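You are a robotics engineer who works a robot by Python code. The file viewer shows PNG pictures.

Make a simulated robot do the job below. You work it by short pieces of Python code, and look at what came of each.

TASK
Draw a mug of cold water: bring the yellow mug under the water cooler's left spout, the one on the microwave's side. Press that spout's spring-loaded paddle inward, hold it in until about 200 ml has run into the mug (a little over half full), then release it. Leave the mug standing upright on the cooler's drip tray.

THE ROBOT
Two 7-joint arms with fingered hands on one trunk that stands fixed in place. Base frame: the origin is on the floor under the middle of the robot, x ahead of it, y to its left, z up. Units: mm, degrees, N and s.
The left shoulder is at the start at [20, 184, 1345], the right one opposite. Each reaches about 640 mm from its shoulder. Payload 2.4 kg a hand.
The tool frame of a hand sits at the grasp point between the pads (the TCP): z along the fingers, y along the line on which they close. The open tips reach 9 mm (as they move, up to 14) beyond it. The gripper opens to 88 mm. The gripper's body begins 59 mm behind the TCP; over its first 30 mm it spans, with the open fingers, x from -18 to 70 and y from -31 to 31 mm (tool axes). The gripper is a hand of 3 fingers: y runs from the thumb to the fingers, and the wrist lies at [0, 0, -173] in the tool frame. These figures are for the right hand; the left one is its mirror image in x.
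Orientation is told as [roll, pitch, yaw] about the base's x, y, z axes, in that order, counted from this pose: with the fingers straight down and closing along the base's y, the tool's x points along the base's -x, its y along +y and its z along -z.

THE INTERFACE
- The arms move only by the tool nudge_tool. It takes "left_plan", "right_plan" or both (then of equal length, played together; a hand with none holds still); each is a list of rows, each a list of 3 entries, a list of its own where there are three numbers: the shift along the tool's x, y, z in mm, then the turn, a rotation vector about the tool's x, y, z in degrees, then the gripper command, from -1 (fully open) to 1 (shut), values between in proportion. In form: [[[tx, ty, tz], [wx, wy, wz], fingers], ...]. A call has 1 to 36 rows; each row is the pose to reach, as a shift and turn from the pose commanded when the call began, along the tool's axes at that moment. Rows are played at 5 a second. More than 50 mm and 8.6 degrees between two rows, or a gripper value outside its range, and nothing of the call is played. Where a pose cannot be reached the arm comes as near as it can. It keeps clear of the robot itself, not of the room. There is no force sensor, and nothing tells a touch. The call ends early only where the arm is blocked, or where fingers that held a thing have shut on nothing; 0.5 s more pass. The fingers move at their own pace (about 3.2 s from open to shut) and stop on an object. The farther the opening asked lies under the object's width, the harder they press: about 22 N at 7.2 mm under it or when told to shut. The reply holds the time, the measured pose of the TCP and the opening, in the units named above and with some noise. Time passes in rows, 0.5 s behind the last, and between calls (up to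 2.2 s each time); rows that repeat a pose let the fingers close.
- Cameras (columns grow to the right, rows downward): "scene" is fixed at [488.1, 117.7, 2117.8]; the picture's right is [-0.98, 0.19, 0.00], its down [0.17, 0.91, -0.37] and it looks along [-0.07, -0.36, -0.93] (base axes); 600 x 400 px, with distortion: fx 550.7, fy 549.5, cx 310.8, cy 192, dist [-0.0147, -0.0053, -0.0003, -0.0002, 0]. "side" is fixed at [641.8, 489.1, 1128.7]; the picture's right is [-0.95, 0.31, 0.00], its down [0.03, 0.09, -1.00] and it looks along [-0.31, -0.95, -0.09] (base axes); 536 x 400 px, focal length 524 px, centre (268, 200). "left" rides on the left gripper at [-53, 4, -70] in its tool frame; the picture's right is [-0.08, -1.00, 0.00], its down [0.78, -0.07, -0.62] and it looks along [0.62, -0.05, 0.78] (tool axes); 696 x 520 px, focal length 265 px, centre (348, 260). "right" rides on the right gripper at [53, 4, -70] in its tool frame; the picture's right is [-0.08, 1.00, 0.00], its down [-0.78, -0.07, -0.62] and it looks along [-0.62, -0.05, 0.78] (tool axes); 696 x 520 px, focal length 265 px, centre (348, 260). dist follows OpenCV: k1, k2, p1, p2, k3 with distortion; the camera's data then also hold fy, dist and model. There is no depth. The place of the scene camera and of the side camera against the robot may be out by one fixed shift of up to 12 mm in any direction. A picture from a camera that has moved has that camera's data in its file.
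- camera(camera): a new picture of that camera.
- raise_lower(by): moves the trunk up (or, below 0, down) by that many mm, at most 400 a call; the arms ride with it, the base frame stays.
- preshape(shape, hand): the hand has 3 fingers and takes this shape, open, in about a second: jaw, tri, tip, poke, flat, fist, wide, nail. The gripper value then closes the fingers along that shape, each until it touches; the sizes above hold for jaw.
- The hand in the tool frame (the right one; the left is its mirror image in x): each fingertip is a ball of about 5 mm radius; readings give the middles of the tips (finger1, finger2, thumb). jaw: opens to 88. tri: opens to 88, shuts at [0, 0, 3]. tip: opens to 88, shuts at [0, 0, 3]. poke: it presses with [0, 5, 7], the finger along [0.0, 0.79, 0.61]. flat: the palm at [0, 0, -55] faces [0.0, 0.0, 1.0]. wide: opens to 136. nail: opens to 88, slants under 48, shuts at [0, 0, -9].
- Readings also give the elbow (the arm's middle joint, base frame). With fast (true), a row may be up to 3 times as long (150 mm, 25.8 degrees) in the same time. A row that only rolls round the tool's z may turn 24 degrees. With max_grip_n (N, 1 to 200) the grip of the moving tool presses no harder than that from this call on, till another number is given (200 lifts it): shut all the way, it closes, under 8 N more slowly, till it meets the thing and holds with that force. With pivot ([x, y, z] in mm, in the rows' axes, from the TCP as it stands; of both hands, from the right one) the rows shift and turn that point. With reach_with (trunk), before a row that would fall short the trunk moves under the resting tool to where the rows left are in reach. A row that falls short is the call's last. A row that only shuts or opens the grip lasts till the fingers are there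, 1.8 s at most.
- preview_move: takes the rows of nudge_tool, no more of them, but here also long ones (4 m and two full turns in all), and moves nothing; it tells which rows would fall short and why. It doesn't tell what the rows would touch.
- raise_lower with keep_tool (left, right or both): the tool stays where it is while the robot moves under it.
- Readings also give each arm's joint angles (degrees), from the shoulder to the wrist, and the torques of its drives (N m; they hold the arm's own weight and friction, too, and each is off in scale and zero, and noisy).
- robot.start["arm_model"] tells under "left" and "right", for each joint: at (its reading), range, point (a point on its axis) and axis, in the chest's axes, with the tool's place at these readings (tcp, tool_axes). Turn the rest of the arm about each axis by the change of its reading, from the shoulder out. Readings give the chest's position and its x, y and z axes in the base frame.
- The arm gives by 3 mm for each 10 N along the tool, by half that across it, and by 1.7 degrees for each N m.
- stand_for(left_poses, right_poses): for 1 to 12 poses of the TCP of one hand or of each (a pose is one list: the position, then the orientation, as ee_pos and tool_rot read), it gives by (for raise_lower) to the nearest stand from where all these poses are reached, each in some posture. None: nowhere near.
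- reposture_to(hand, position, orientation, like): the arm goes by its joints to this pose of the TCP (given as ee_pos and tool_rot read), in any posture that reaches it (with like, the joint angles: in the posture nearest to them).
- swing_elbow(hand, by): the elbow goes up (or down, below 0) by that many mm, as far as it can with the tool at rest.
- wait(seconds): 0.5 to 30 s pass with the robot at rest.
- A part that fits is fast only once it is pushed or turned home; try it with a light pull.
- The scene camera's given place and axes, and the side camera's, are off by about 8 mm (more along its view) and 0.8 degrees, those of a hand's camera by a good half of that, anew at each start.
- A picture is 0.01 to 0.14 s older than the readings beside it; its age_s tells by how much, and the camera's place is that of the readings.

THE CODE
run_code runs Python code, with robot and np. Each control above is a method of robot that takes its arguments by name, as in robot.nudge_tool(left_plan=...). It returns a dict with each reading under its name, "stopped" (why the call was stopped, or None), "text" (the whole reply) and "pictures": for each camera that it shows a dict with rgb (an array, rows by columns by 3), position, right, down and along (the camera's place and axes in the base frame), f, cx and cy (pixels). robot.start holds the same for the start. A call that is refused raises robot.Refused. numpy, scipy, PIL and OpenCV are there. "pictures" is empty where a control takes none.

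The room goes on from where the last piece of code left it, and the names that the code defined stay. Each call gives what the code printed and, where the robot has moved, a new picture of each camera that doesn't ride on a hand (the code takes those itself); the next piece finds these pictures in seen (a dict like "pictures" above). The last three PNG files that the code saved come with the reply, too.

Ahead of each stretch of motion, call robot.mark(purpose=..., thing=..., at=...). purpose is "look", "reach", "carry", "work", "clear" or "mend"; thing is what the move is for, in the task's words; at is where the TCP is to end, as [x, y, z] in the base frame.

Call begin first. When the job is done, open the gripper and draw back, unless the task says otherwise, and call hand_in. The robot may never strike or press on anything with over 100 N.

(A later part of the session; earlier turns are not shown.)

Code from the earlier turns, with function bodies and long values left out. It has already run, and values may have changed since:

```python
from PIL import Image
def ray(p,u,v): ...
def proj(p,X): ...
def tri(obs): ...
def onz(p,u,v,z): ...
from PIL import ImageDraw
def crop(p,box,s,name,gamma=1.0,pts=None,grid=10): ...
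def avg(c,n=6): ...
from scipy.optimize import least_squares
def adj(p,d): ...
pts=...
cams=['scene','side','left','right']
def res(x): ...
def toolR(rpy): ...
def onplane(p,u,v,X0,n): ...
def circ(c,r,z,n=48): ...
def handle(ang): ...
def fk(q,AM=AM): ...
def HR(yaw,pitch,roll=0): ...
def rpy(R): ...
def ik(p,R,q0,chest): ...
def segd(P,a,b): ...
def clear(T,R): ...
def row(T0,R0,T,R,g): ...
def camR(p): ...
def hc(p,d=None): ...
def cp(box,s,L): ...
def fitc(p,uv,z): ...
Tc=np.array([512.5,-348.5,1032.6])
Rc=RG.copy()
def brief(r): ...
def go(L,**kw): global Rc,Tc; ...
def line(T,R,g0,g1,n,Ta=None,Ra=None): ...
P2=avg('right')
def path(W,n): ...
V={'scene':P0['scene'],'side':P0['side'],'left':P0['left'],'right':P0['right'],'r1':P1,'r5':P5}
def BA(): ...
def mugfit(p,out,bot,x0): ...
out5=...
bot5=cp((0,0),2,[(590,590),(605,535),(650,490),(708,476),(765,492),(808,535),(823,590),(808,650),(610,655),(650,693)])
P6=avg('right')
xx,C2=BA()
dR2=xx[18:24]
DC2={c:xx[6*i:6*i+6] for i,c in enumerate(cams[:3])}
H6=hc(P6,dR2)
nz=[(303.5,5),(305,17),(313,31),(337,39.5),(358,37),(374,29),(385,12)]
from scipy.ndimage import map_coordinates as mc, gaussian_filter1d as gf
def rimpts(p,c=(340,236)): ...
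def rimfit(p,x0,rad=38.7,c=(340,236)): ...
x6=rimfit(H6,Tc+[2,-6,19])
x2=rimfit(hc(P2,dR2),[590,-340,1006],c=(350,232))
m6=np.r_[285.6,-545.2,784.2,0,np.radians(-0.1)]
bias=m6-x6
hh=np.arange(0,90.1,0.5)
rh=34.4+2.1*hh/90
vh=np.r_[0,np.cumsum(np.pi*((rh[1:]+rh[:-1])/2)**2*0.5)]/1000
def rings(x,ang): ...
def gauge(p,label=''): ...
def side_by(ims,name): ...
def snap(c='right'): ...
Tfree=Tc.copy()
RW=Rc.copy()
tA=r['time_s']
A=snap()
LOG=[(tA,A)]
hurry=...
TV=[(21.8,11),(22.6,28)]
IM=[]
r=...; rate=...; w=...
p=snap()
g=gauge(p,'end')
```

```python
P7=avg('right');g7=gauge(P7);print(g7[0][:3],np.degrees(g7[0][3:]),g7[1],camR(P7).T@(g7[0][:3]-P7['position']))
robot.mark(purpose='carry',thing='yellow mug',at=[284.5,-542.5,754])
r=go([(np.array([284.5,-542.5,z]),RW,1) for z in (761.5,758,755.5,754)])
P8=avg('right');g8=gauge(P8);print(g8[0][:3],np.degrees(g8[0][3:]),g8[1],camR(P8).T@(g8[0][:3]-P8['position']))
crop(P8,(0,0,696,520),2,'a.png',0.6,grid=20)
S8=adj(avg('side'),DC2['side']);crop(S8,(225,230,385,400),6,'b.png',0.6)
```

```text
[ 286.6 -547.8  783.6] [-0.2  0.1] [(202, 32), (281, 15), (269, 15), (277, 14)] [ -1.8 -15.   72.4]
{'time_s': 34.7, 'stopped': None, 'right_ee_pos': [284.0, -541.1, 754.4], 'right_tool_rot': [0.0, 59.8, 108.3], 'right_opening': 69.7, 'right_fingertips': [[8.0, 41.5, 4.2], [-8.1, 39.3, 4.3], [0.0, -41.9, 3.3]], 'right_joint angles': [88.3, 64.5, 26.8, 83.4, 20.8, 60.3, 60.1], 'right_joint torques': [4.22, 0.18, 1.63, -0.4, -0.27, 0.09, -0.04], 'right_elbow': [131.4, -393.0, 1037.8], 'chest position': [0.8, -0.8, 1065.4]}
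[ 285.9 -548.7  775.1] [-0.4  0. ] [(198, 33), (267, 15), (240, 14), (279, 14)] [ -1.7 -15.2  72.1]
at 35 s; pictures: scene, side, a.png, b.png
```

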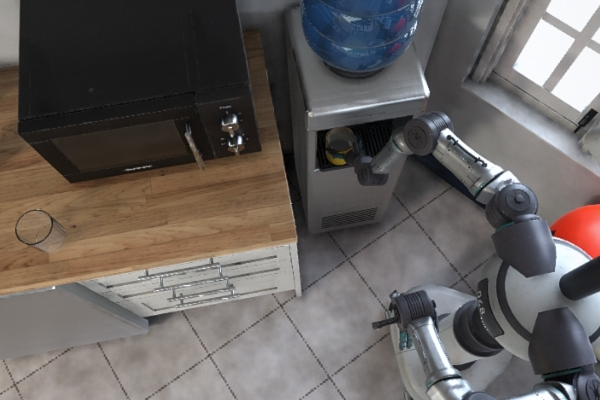

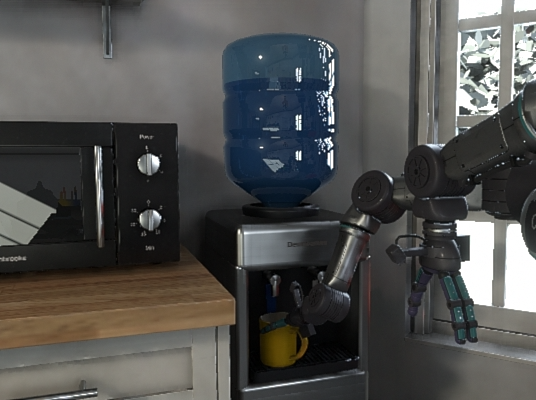

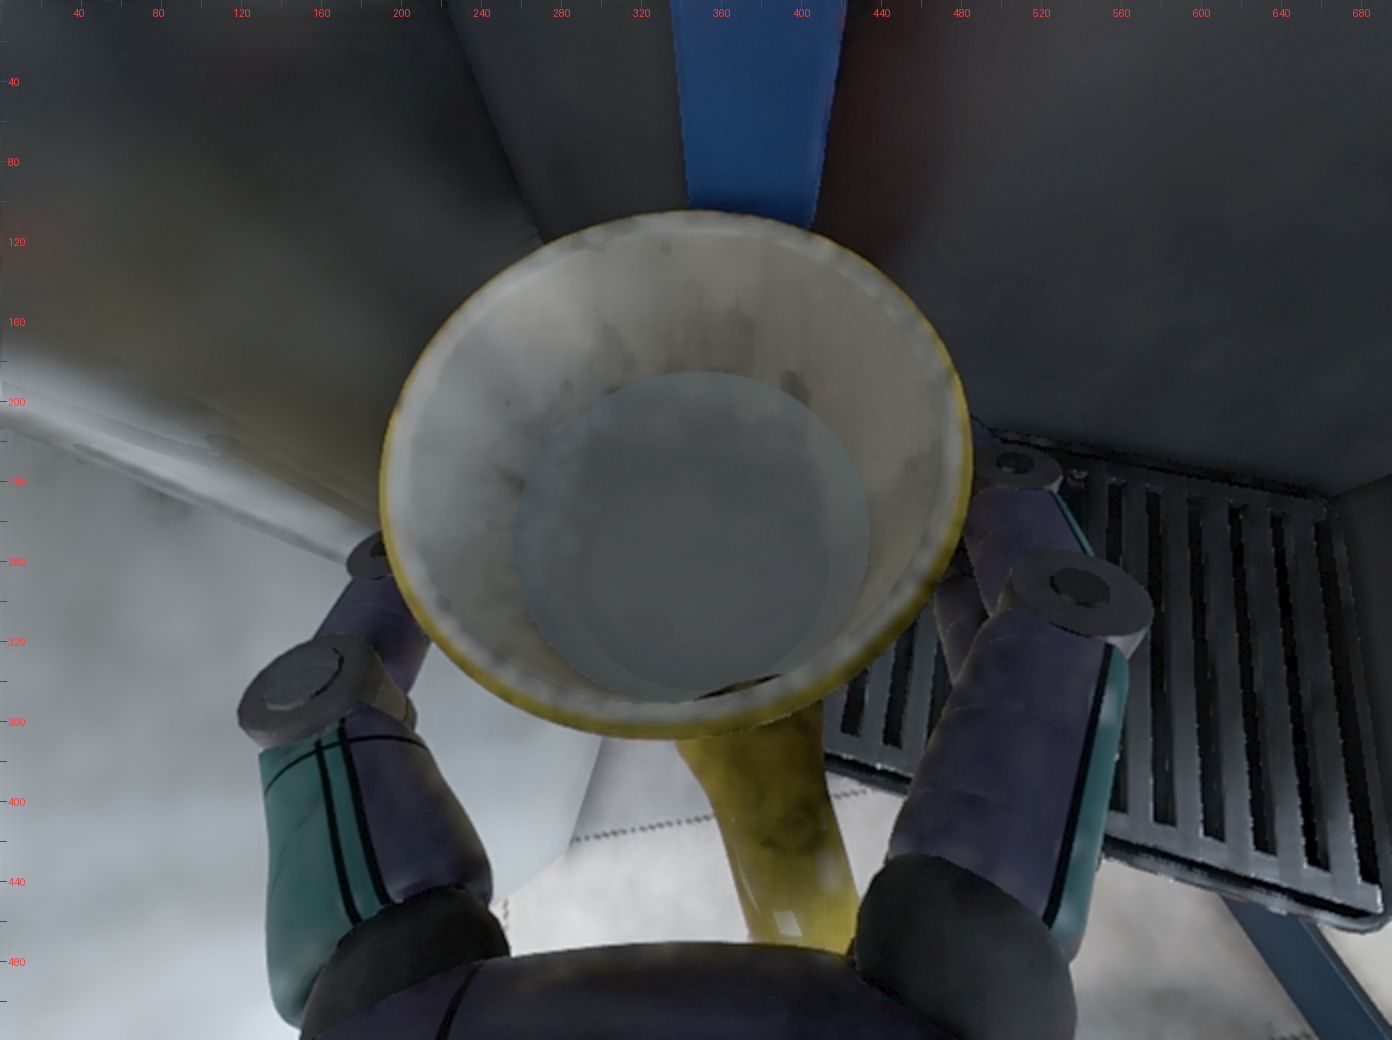

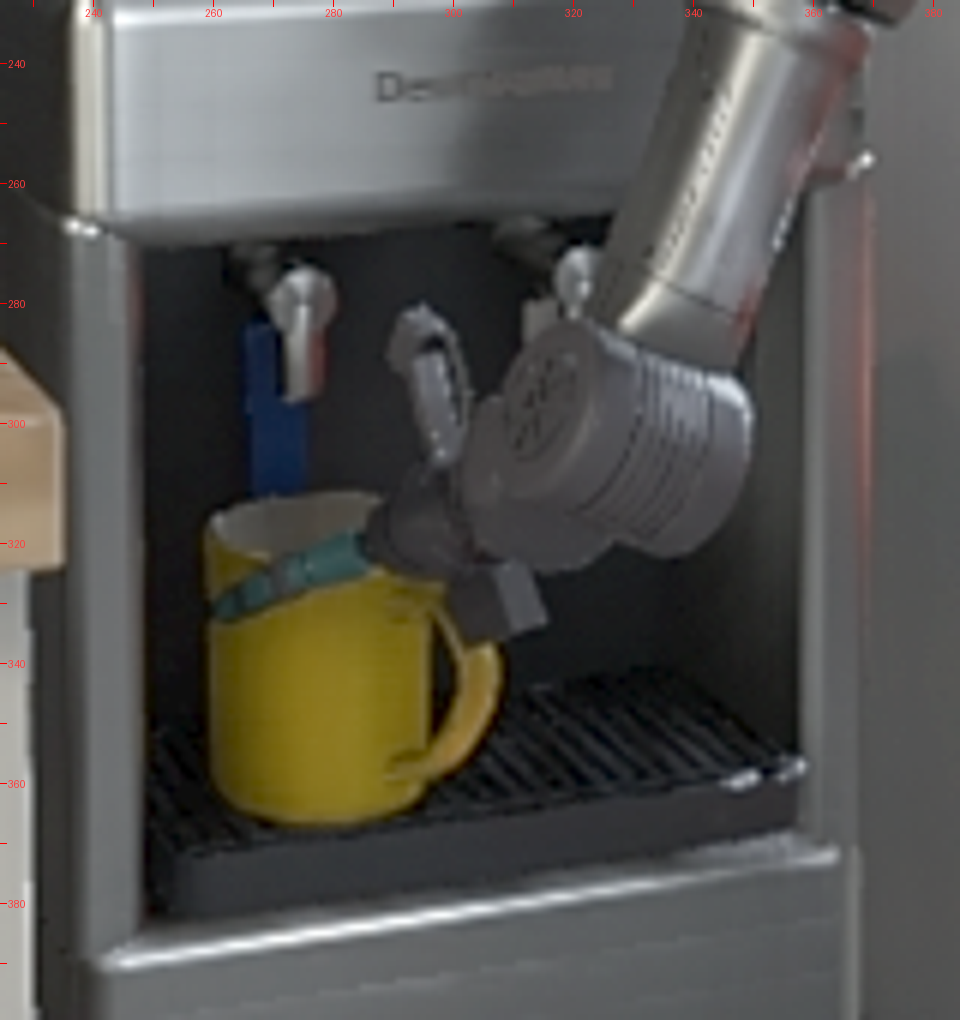

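```python
Tout=Tc-130*RW[:,2]
robot.mark(purpose='clear',thing='yellow mug',at=[float(v) for v in Tout])
r=go([(Tc,RW,-0.47)]*2)
P9=avg('right');crop(P9,(0,0,696,520),1,'a.png',0.6,grid=20)
g9=gauge(P9);print(g9[0][:3],np.degrees(g9[0][3:]),g9[1])
```

```text
{'time_s': 36.9, 'stopped': None, 'right_ee_pos': [283.8, -541.4, 753.7], 'right_tool_rot': [0.1, 59.8, 108.4], 'right_opening': 94.4, 'right_fingertips': [[8.1, 55.1, 0.0], [-8.2, 55.3, -0.5], [-0.6, -56.5, -1.4]], 'right_joint angles': [87.9, 64.3, 26.9, 83.0, 20.9, 60.1, 60.3], 'right_joint torques': [3.78, 0.24, 1.29, -0.44, -0.04, 0.2, -0.01], 'right_elbow': [132.0, -393.7, 1039.1], 'chest position': [1.0, -0.8, 1065.3]}
[ 286.6 -548.9  774.7] [-0.4 -0.3] [(194, 48), (186, 22), (265, 16), (269, 16)]
at 37 s; pictures: scene, side, a.png
```

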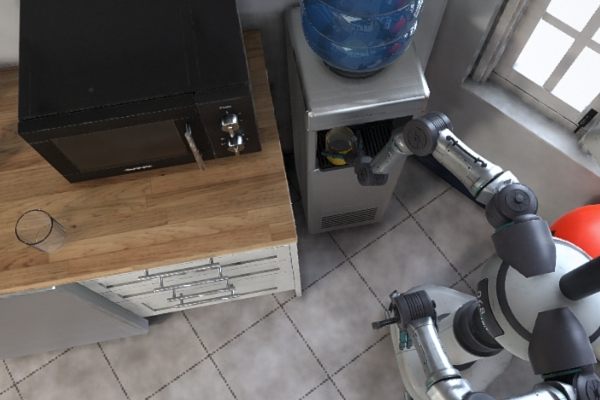

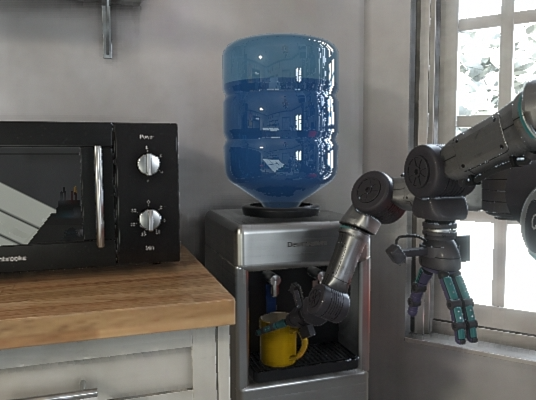

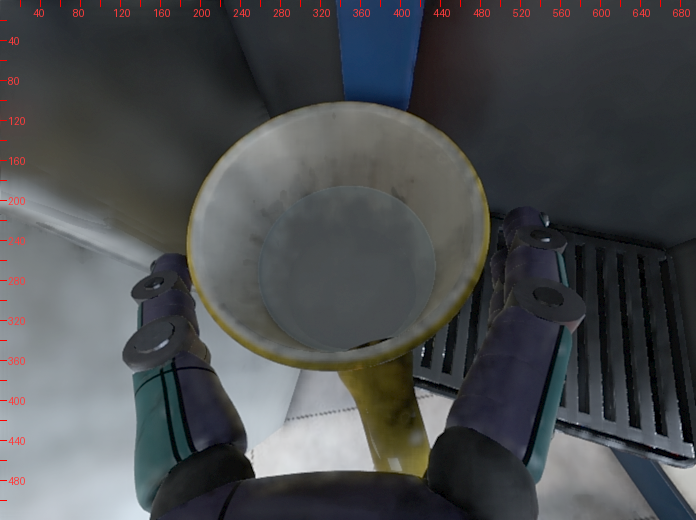

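```python
for k in range(3): print(gauge(avg('right',4))[1])
L=[(T,R,-0.47) for T,R,g in line(Tout,RW,0,0,8)]
pv=robot.preview_move(right_plan=[row(Tc,Rc,*l) for l in L])['text'];print(pv)
if pv.startswith('every row'):
    r=go(L)
P10=avg('right');crop(P10,(0,0,696,520),2,'a.png',0.6,grid=0)
crop(avg('side'),(225,230,385,400),6,'b.png',0.6,grid=0)
crop(avg('scene'),(290,100,420,200),7,'c.png',0.6,grid=0)
```

```text
[(194, 46), (186, 22), (265, 16), (259, 15)]
[(194, 48), (186, 23), (259, 16), (267, 16)]
[(194, 49), (186, 21), (269, 16), (257, 16)]
every row is in reach
right fingertips at the last pose, as now bent (base frame): [[198.0, -457.0, 825.0], [196.0, -449.0, 811.0], [302.0, -418.0, 819.0]]
{'time_s': 39.0, 'stopped': None, 'right_ee_pos': [251.6, -434.5, 818.3], 'right_tool_rot': [0.1, 59.8, 108.4], 'right_opening': 94.4, 'right_fingertips': [[8.1, 55.1, 0.0], [-8.2, 55.3, -0.5], [-0.6, -56.5, -1.4]], 'right_joint angles': [103.2, 74.2, 28.4, 122.5, 19.5, 93.9, 54.5], 'right_joint torques': [2.48, -1.21, 1.96, 0.27, -0.07, 0.1, -0.01], 'right_elbow': [99.0, -412.8, 1062.2], 'chest position': [0.6, 0.0, 1066.9]}
at 39 s; pictures: scene, side, a.png, b.png, c.png
```

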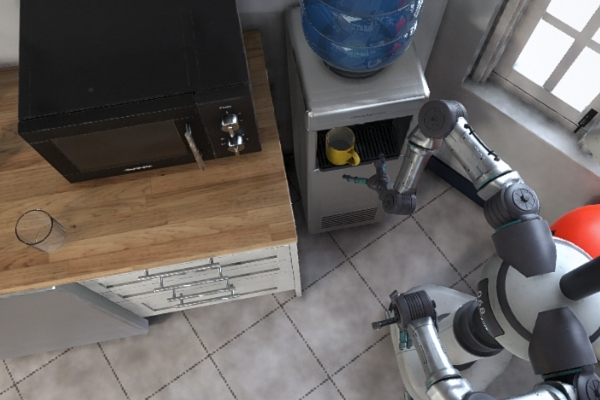

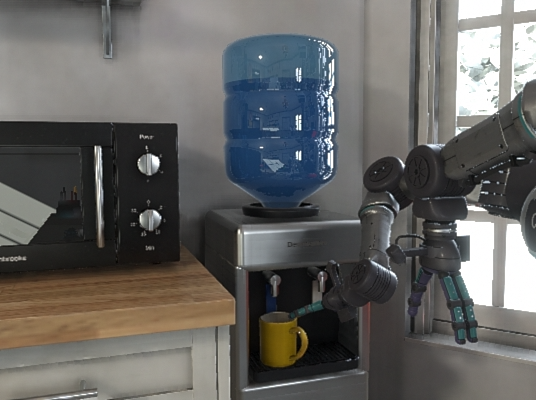

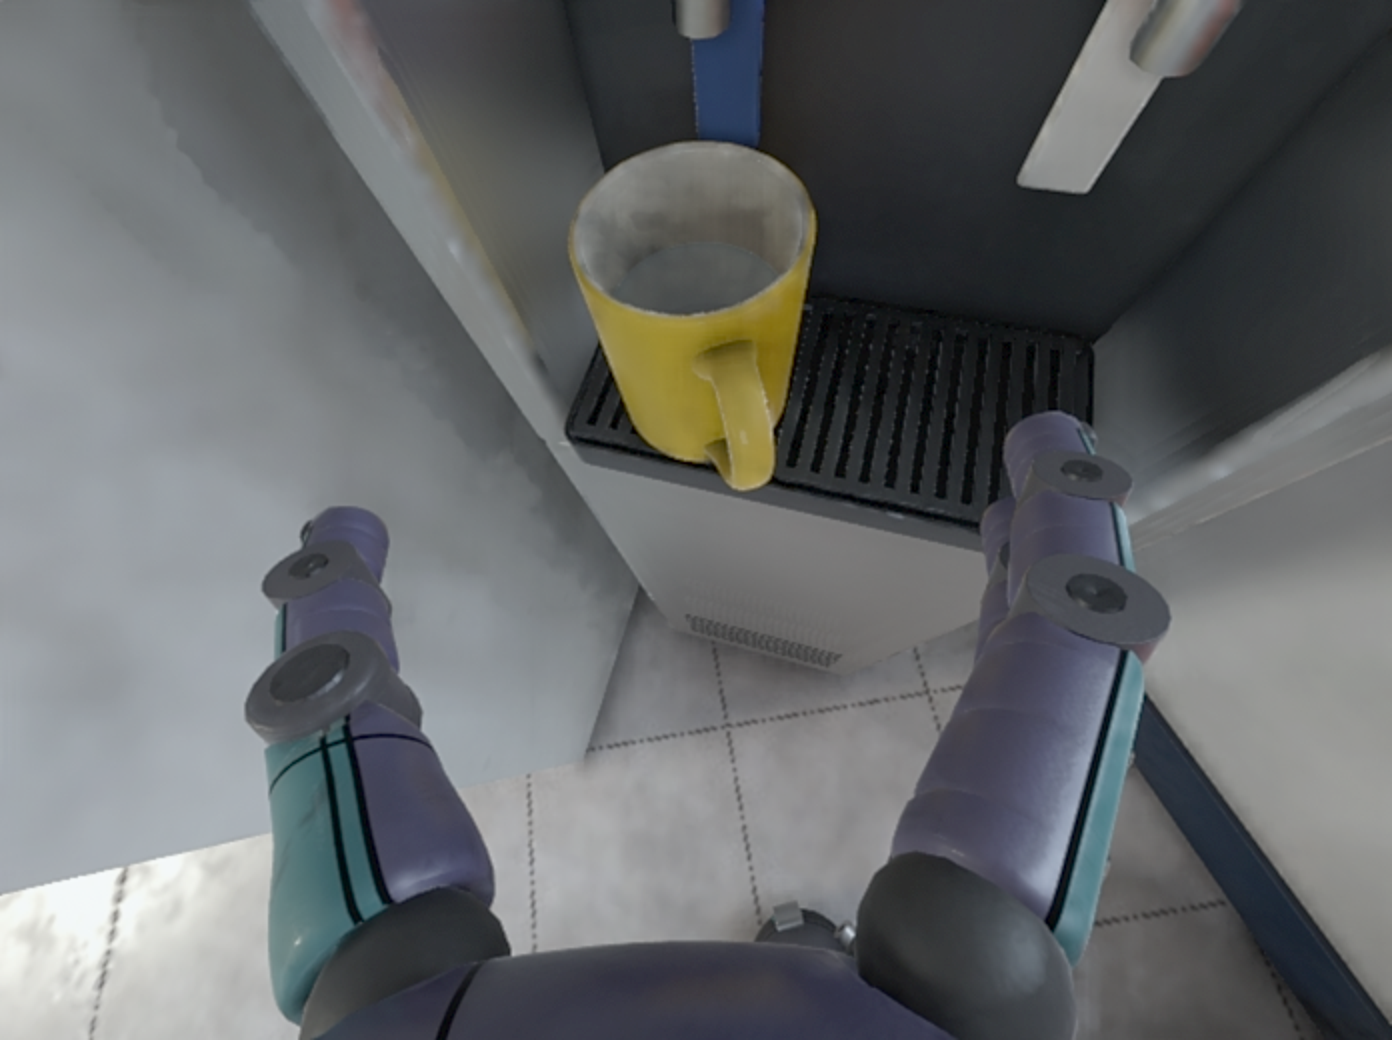

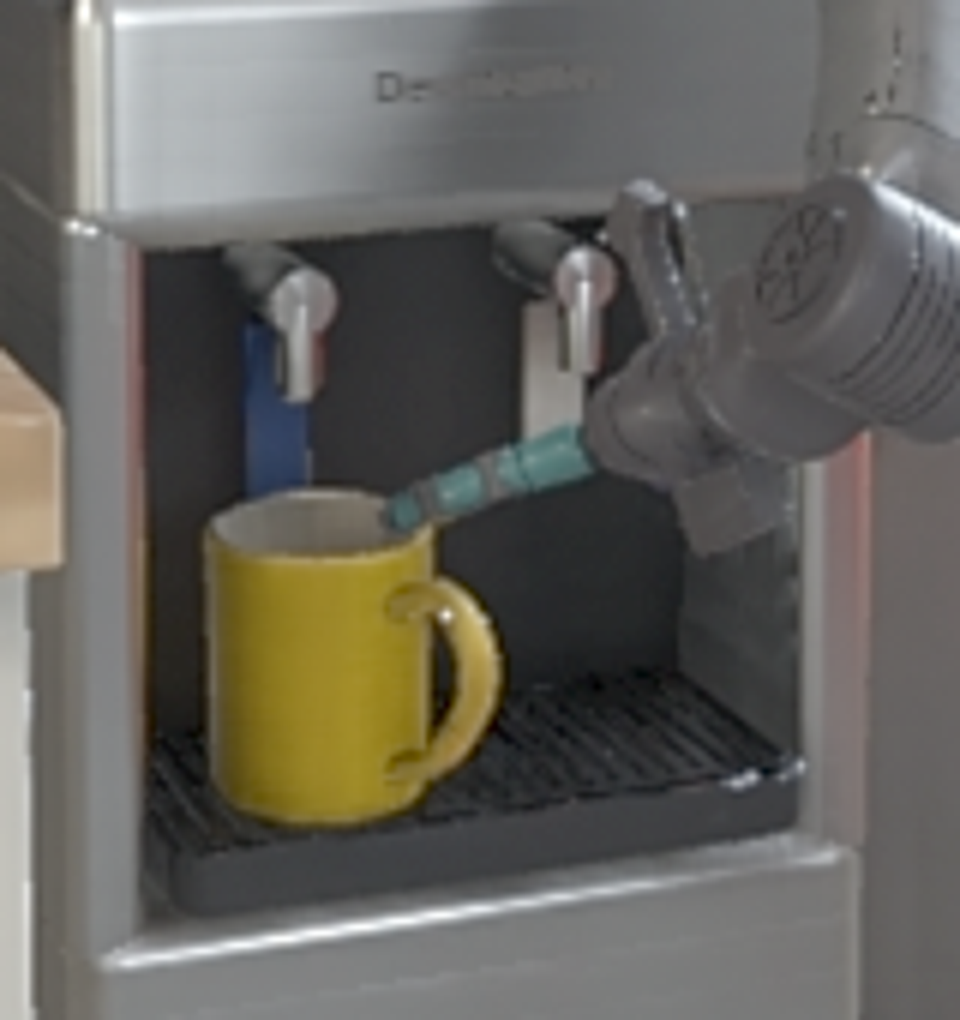

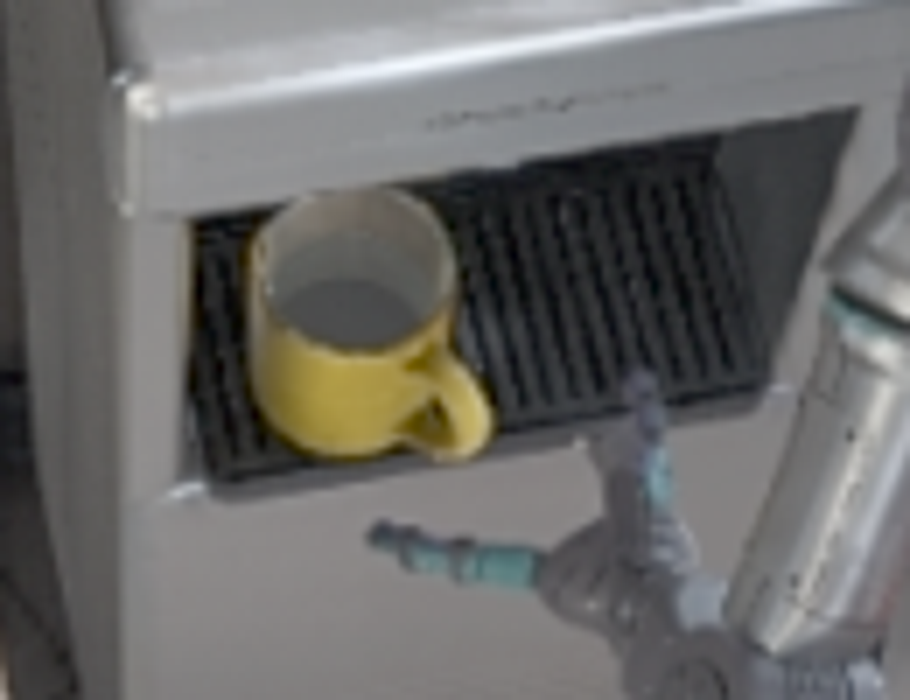

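```python
H10=hc(P10,dR2)
out10=cp((0,0),2,[(569,245),(577,207),(610,170),(655,148),(705,140),(755,149),(795,175),(814,208),(817,230)])
c,e_=fitc(H10,out10,773.3);print(c,e_)
x=np.r_[c[:2],774.8,0,0];ang=np.radians(np.arange(-72-50,-72+50,2.));G=rings(x,ang);uv=proj(H10,G.reshape(-1,3));a=P10['rgb'].astype(float)
U=np.stack([mc(a[...,k],[uv[:,1],uv[:,0]],order=1).reshape(G.shape[:2]) for k in range(3)],-1)
b=gf(np.median(U[...,2]-U[...,0],axis=1),2,order=1);m=(vh>120)&(vh<300);print(vh[m][np.argmin(b[m])])
crop(H10,(275,55,420,175),7,'a.png',0.6,np.r_[G[np.argmin(abs(vh-200)),::6],G[np.argmin(abs(vh-230)),::12],G[np.argmin(abs(vh-170)),::12]])
```

```text
[ 286.2 -546.7   40.2] 0.29384172032674627
194.24483921667087
at 39 s; pictures: a.png
```

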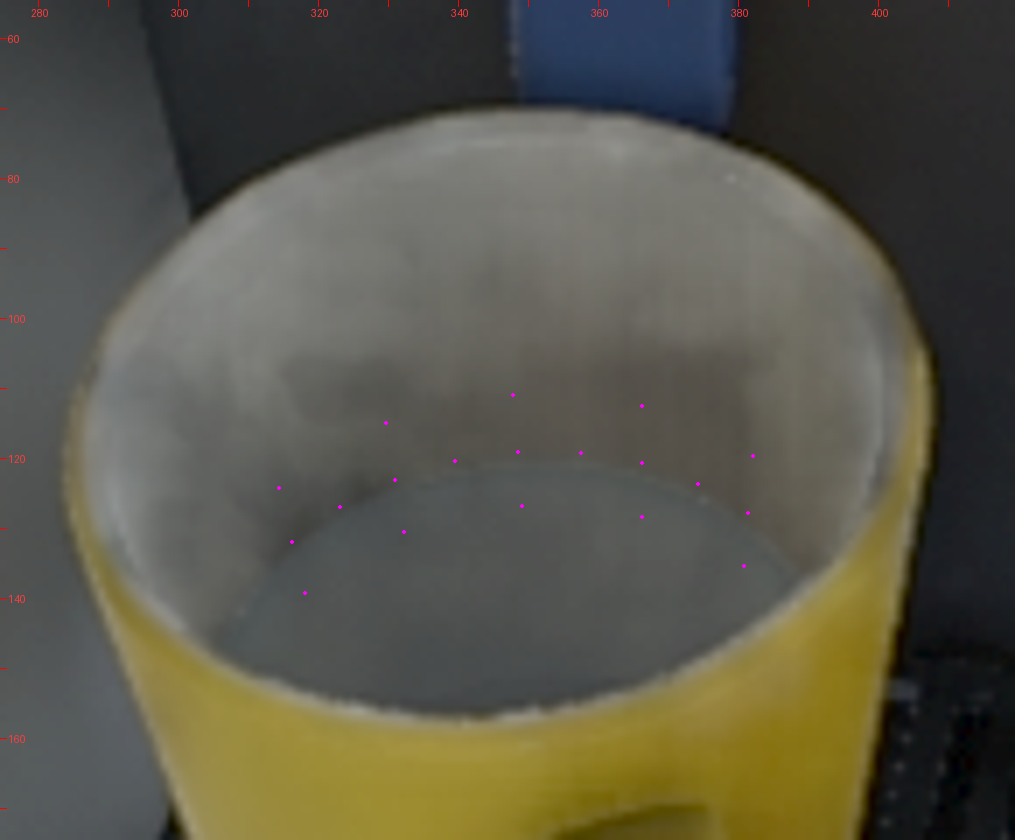

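Request:
hand_in()

```text
Handed in.
```

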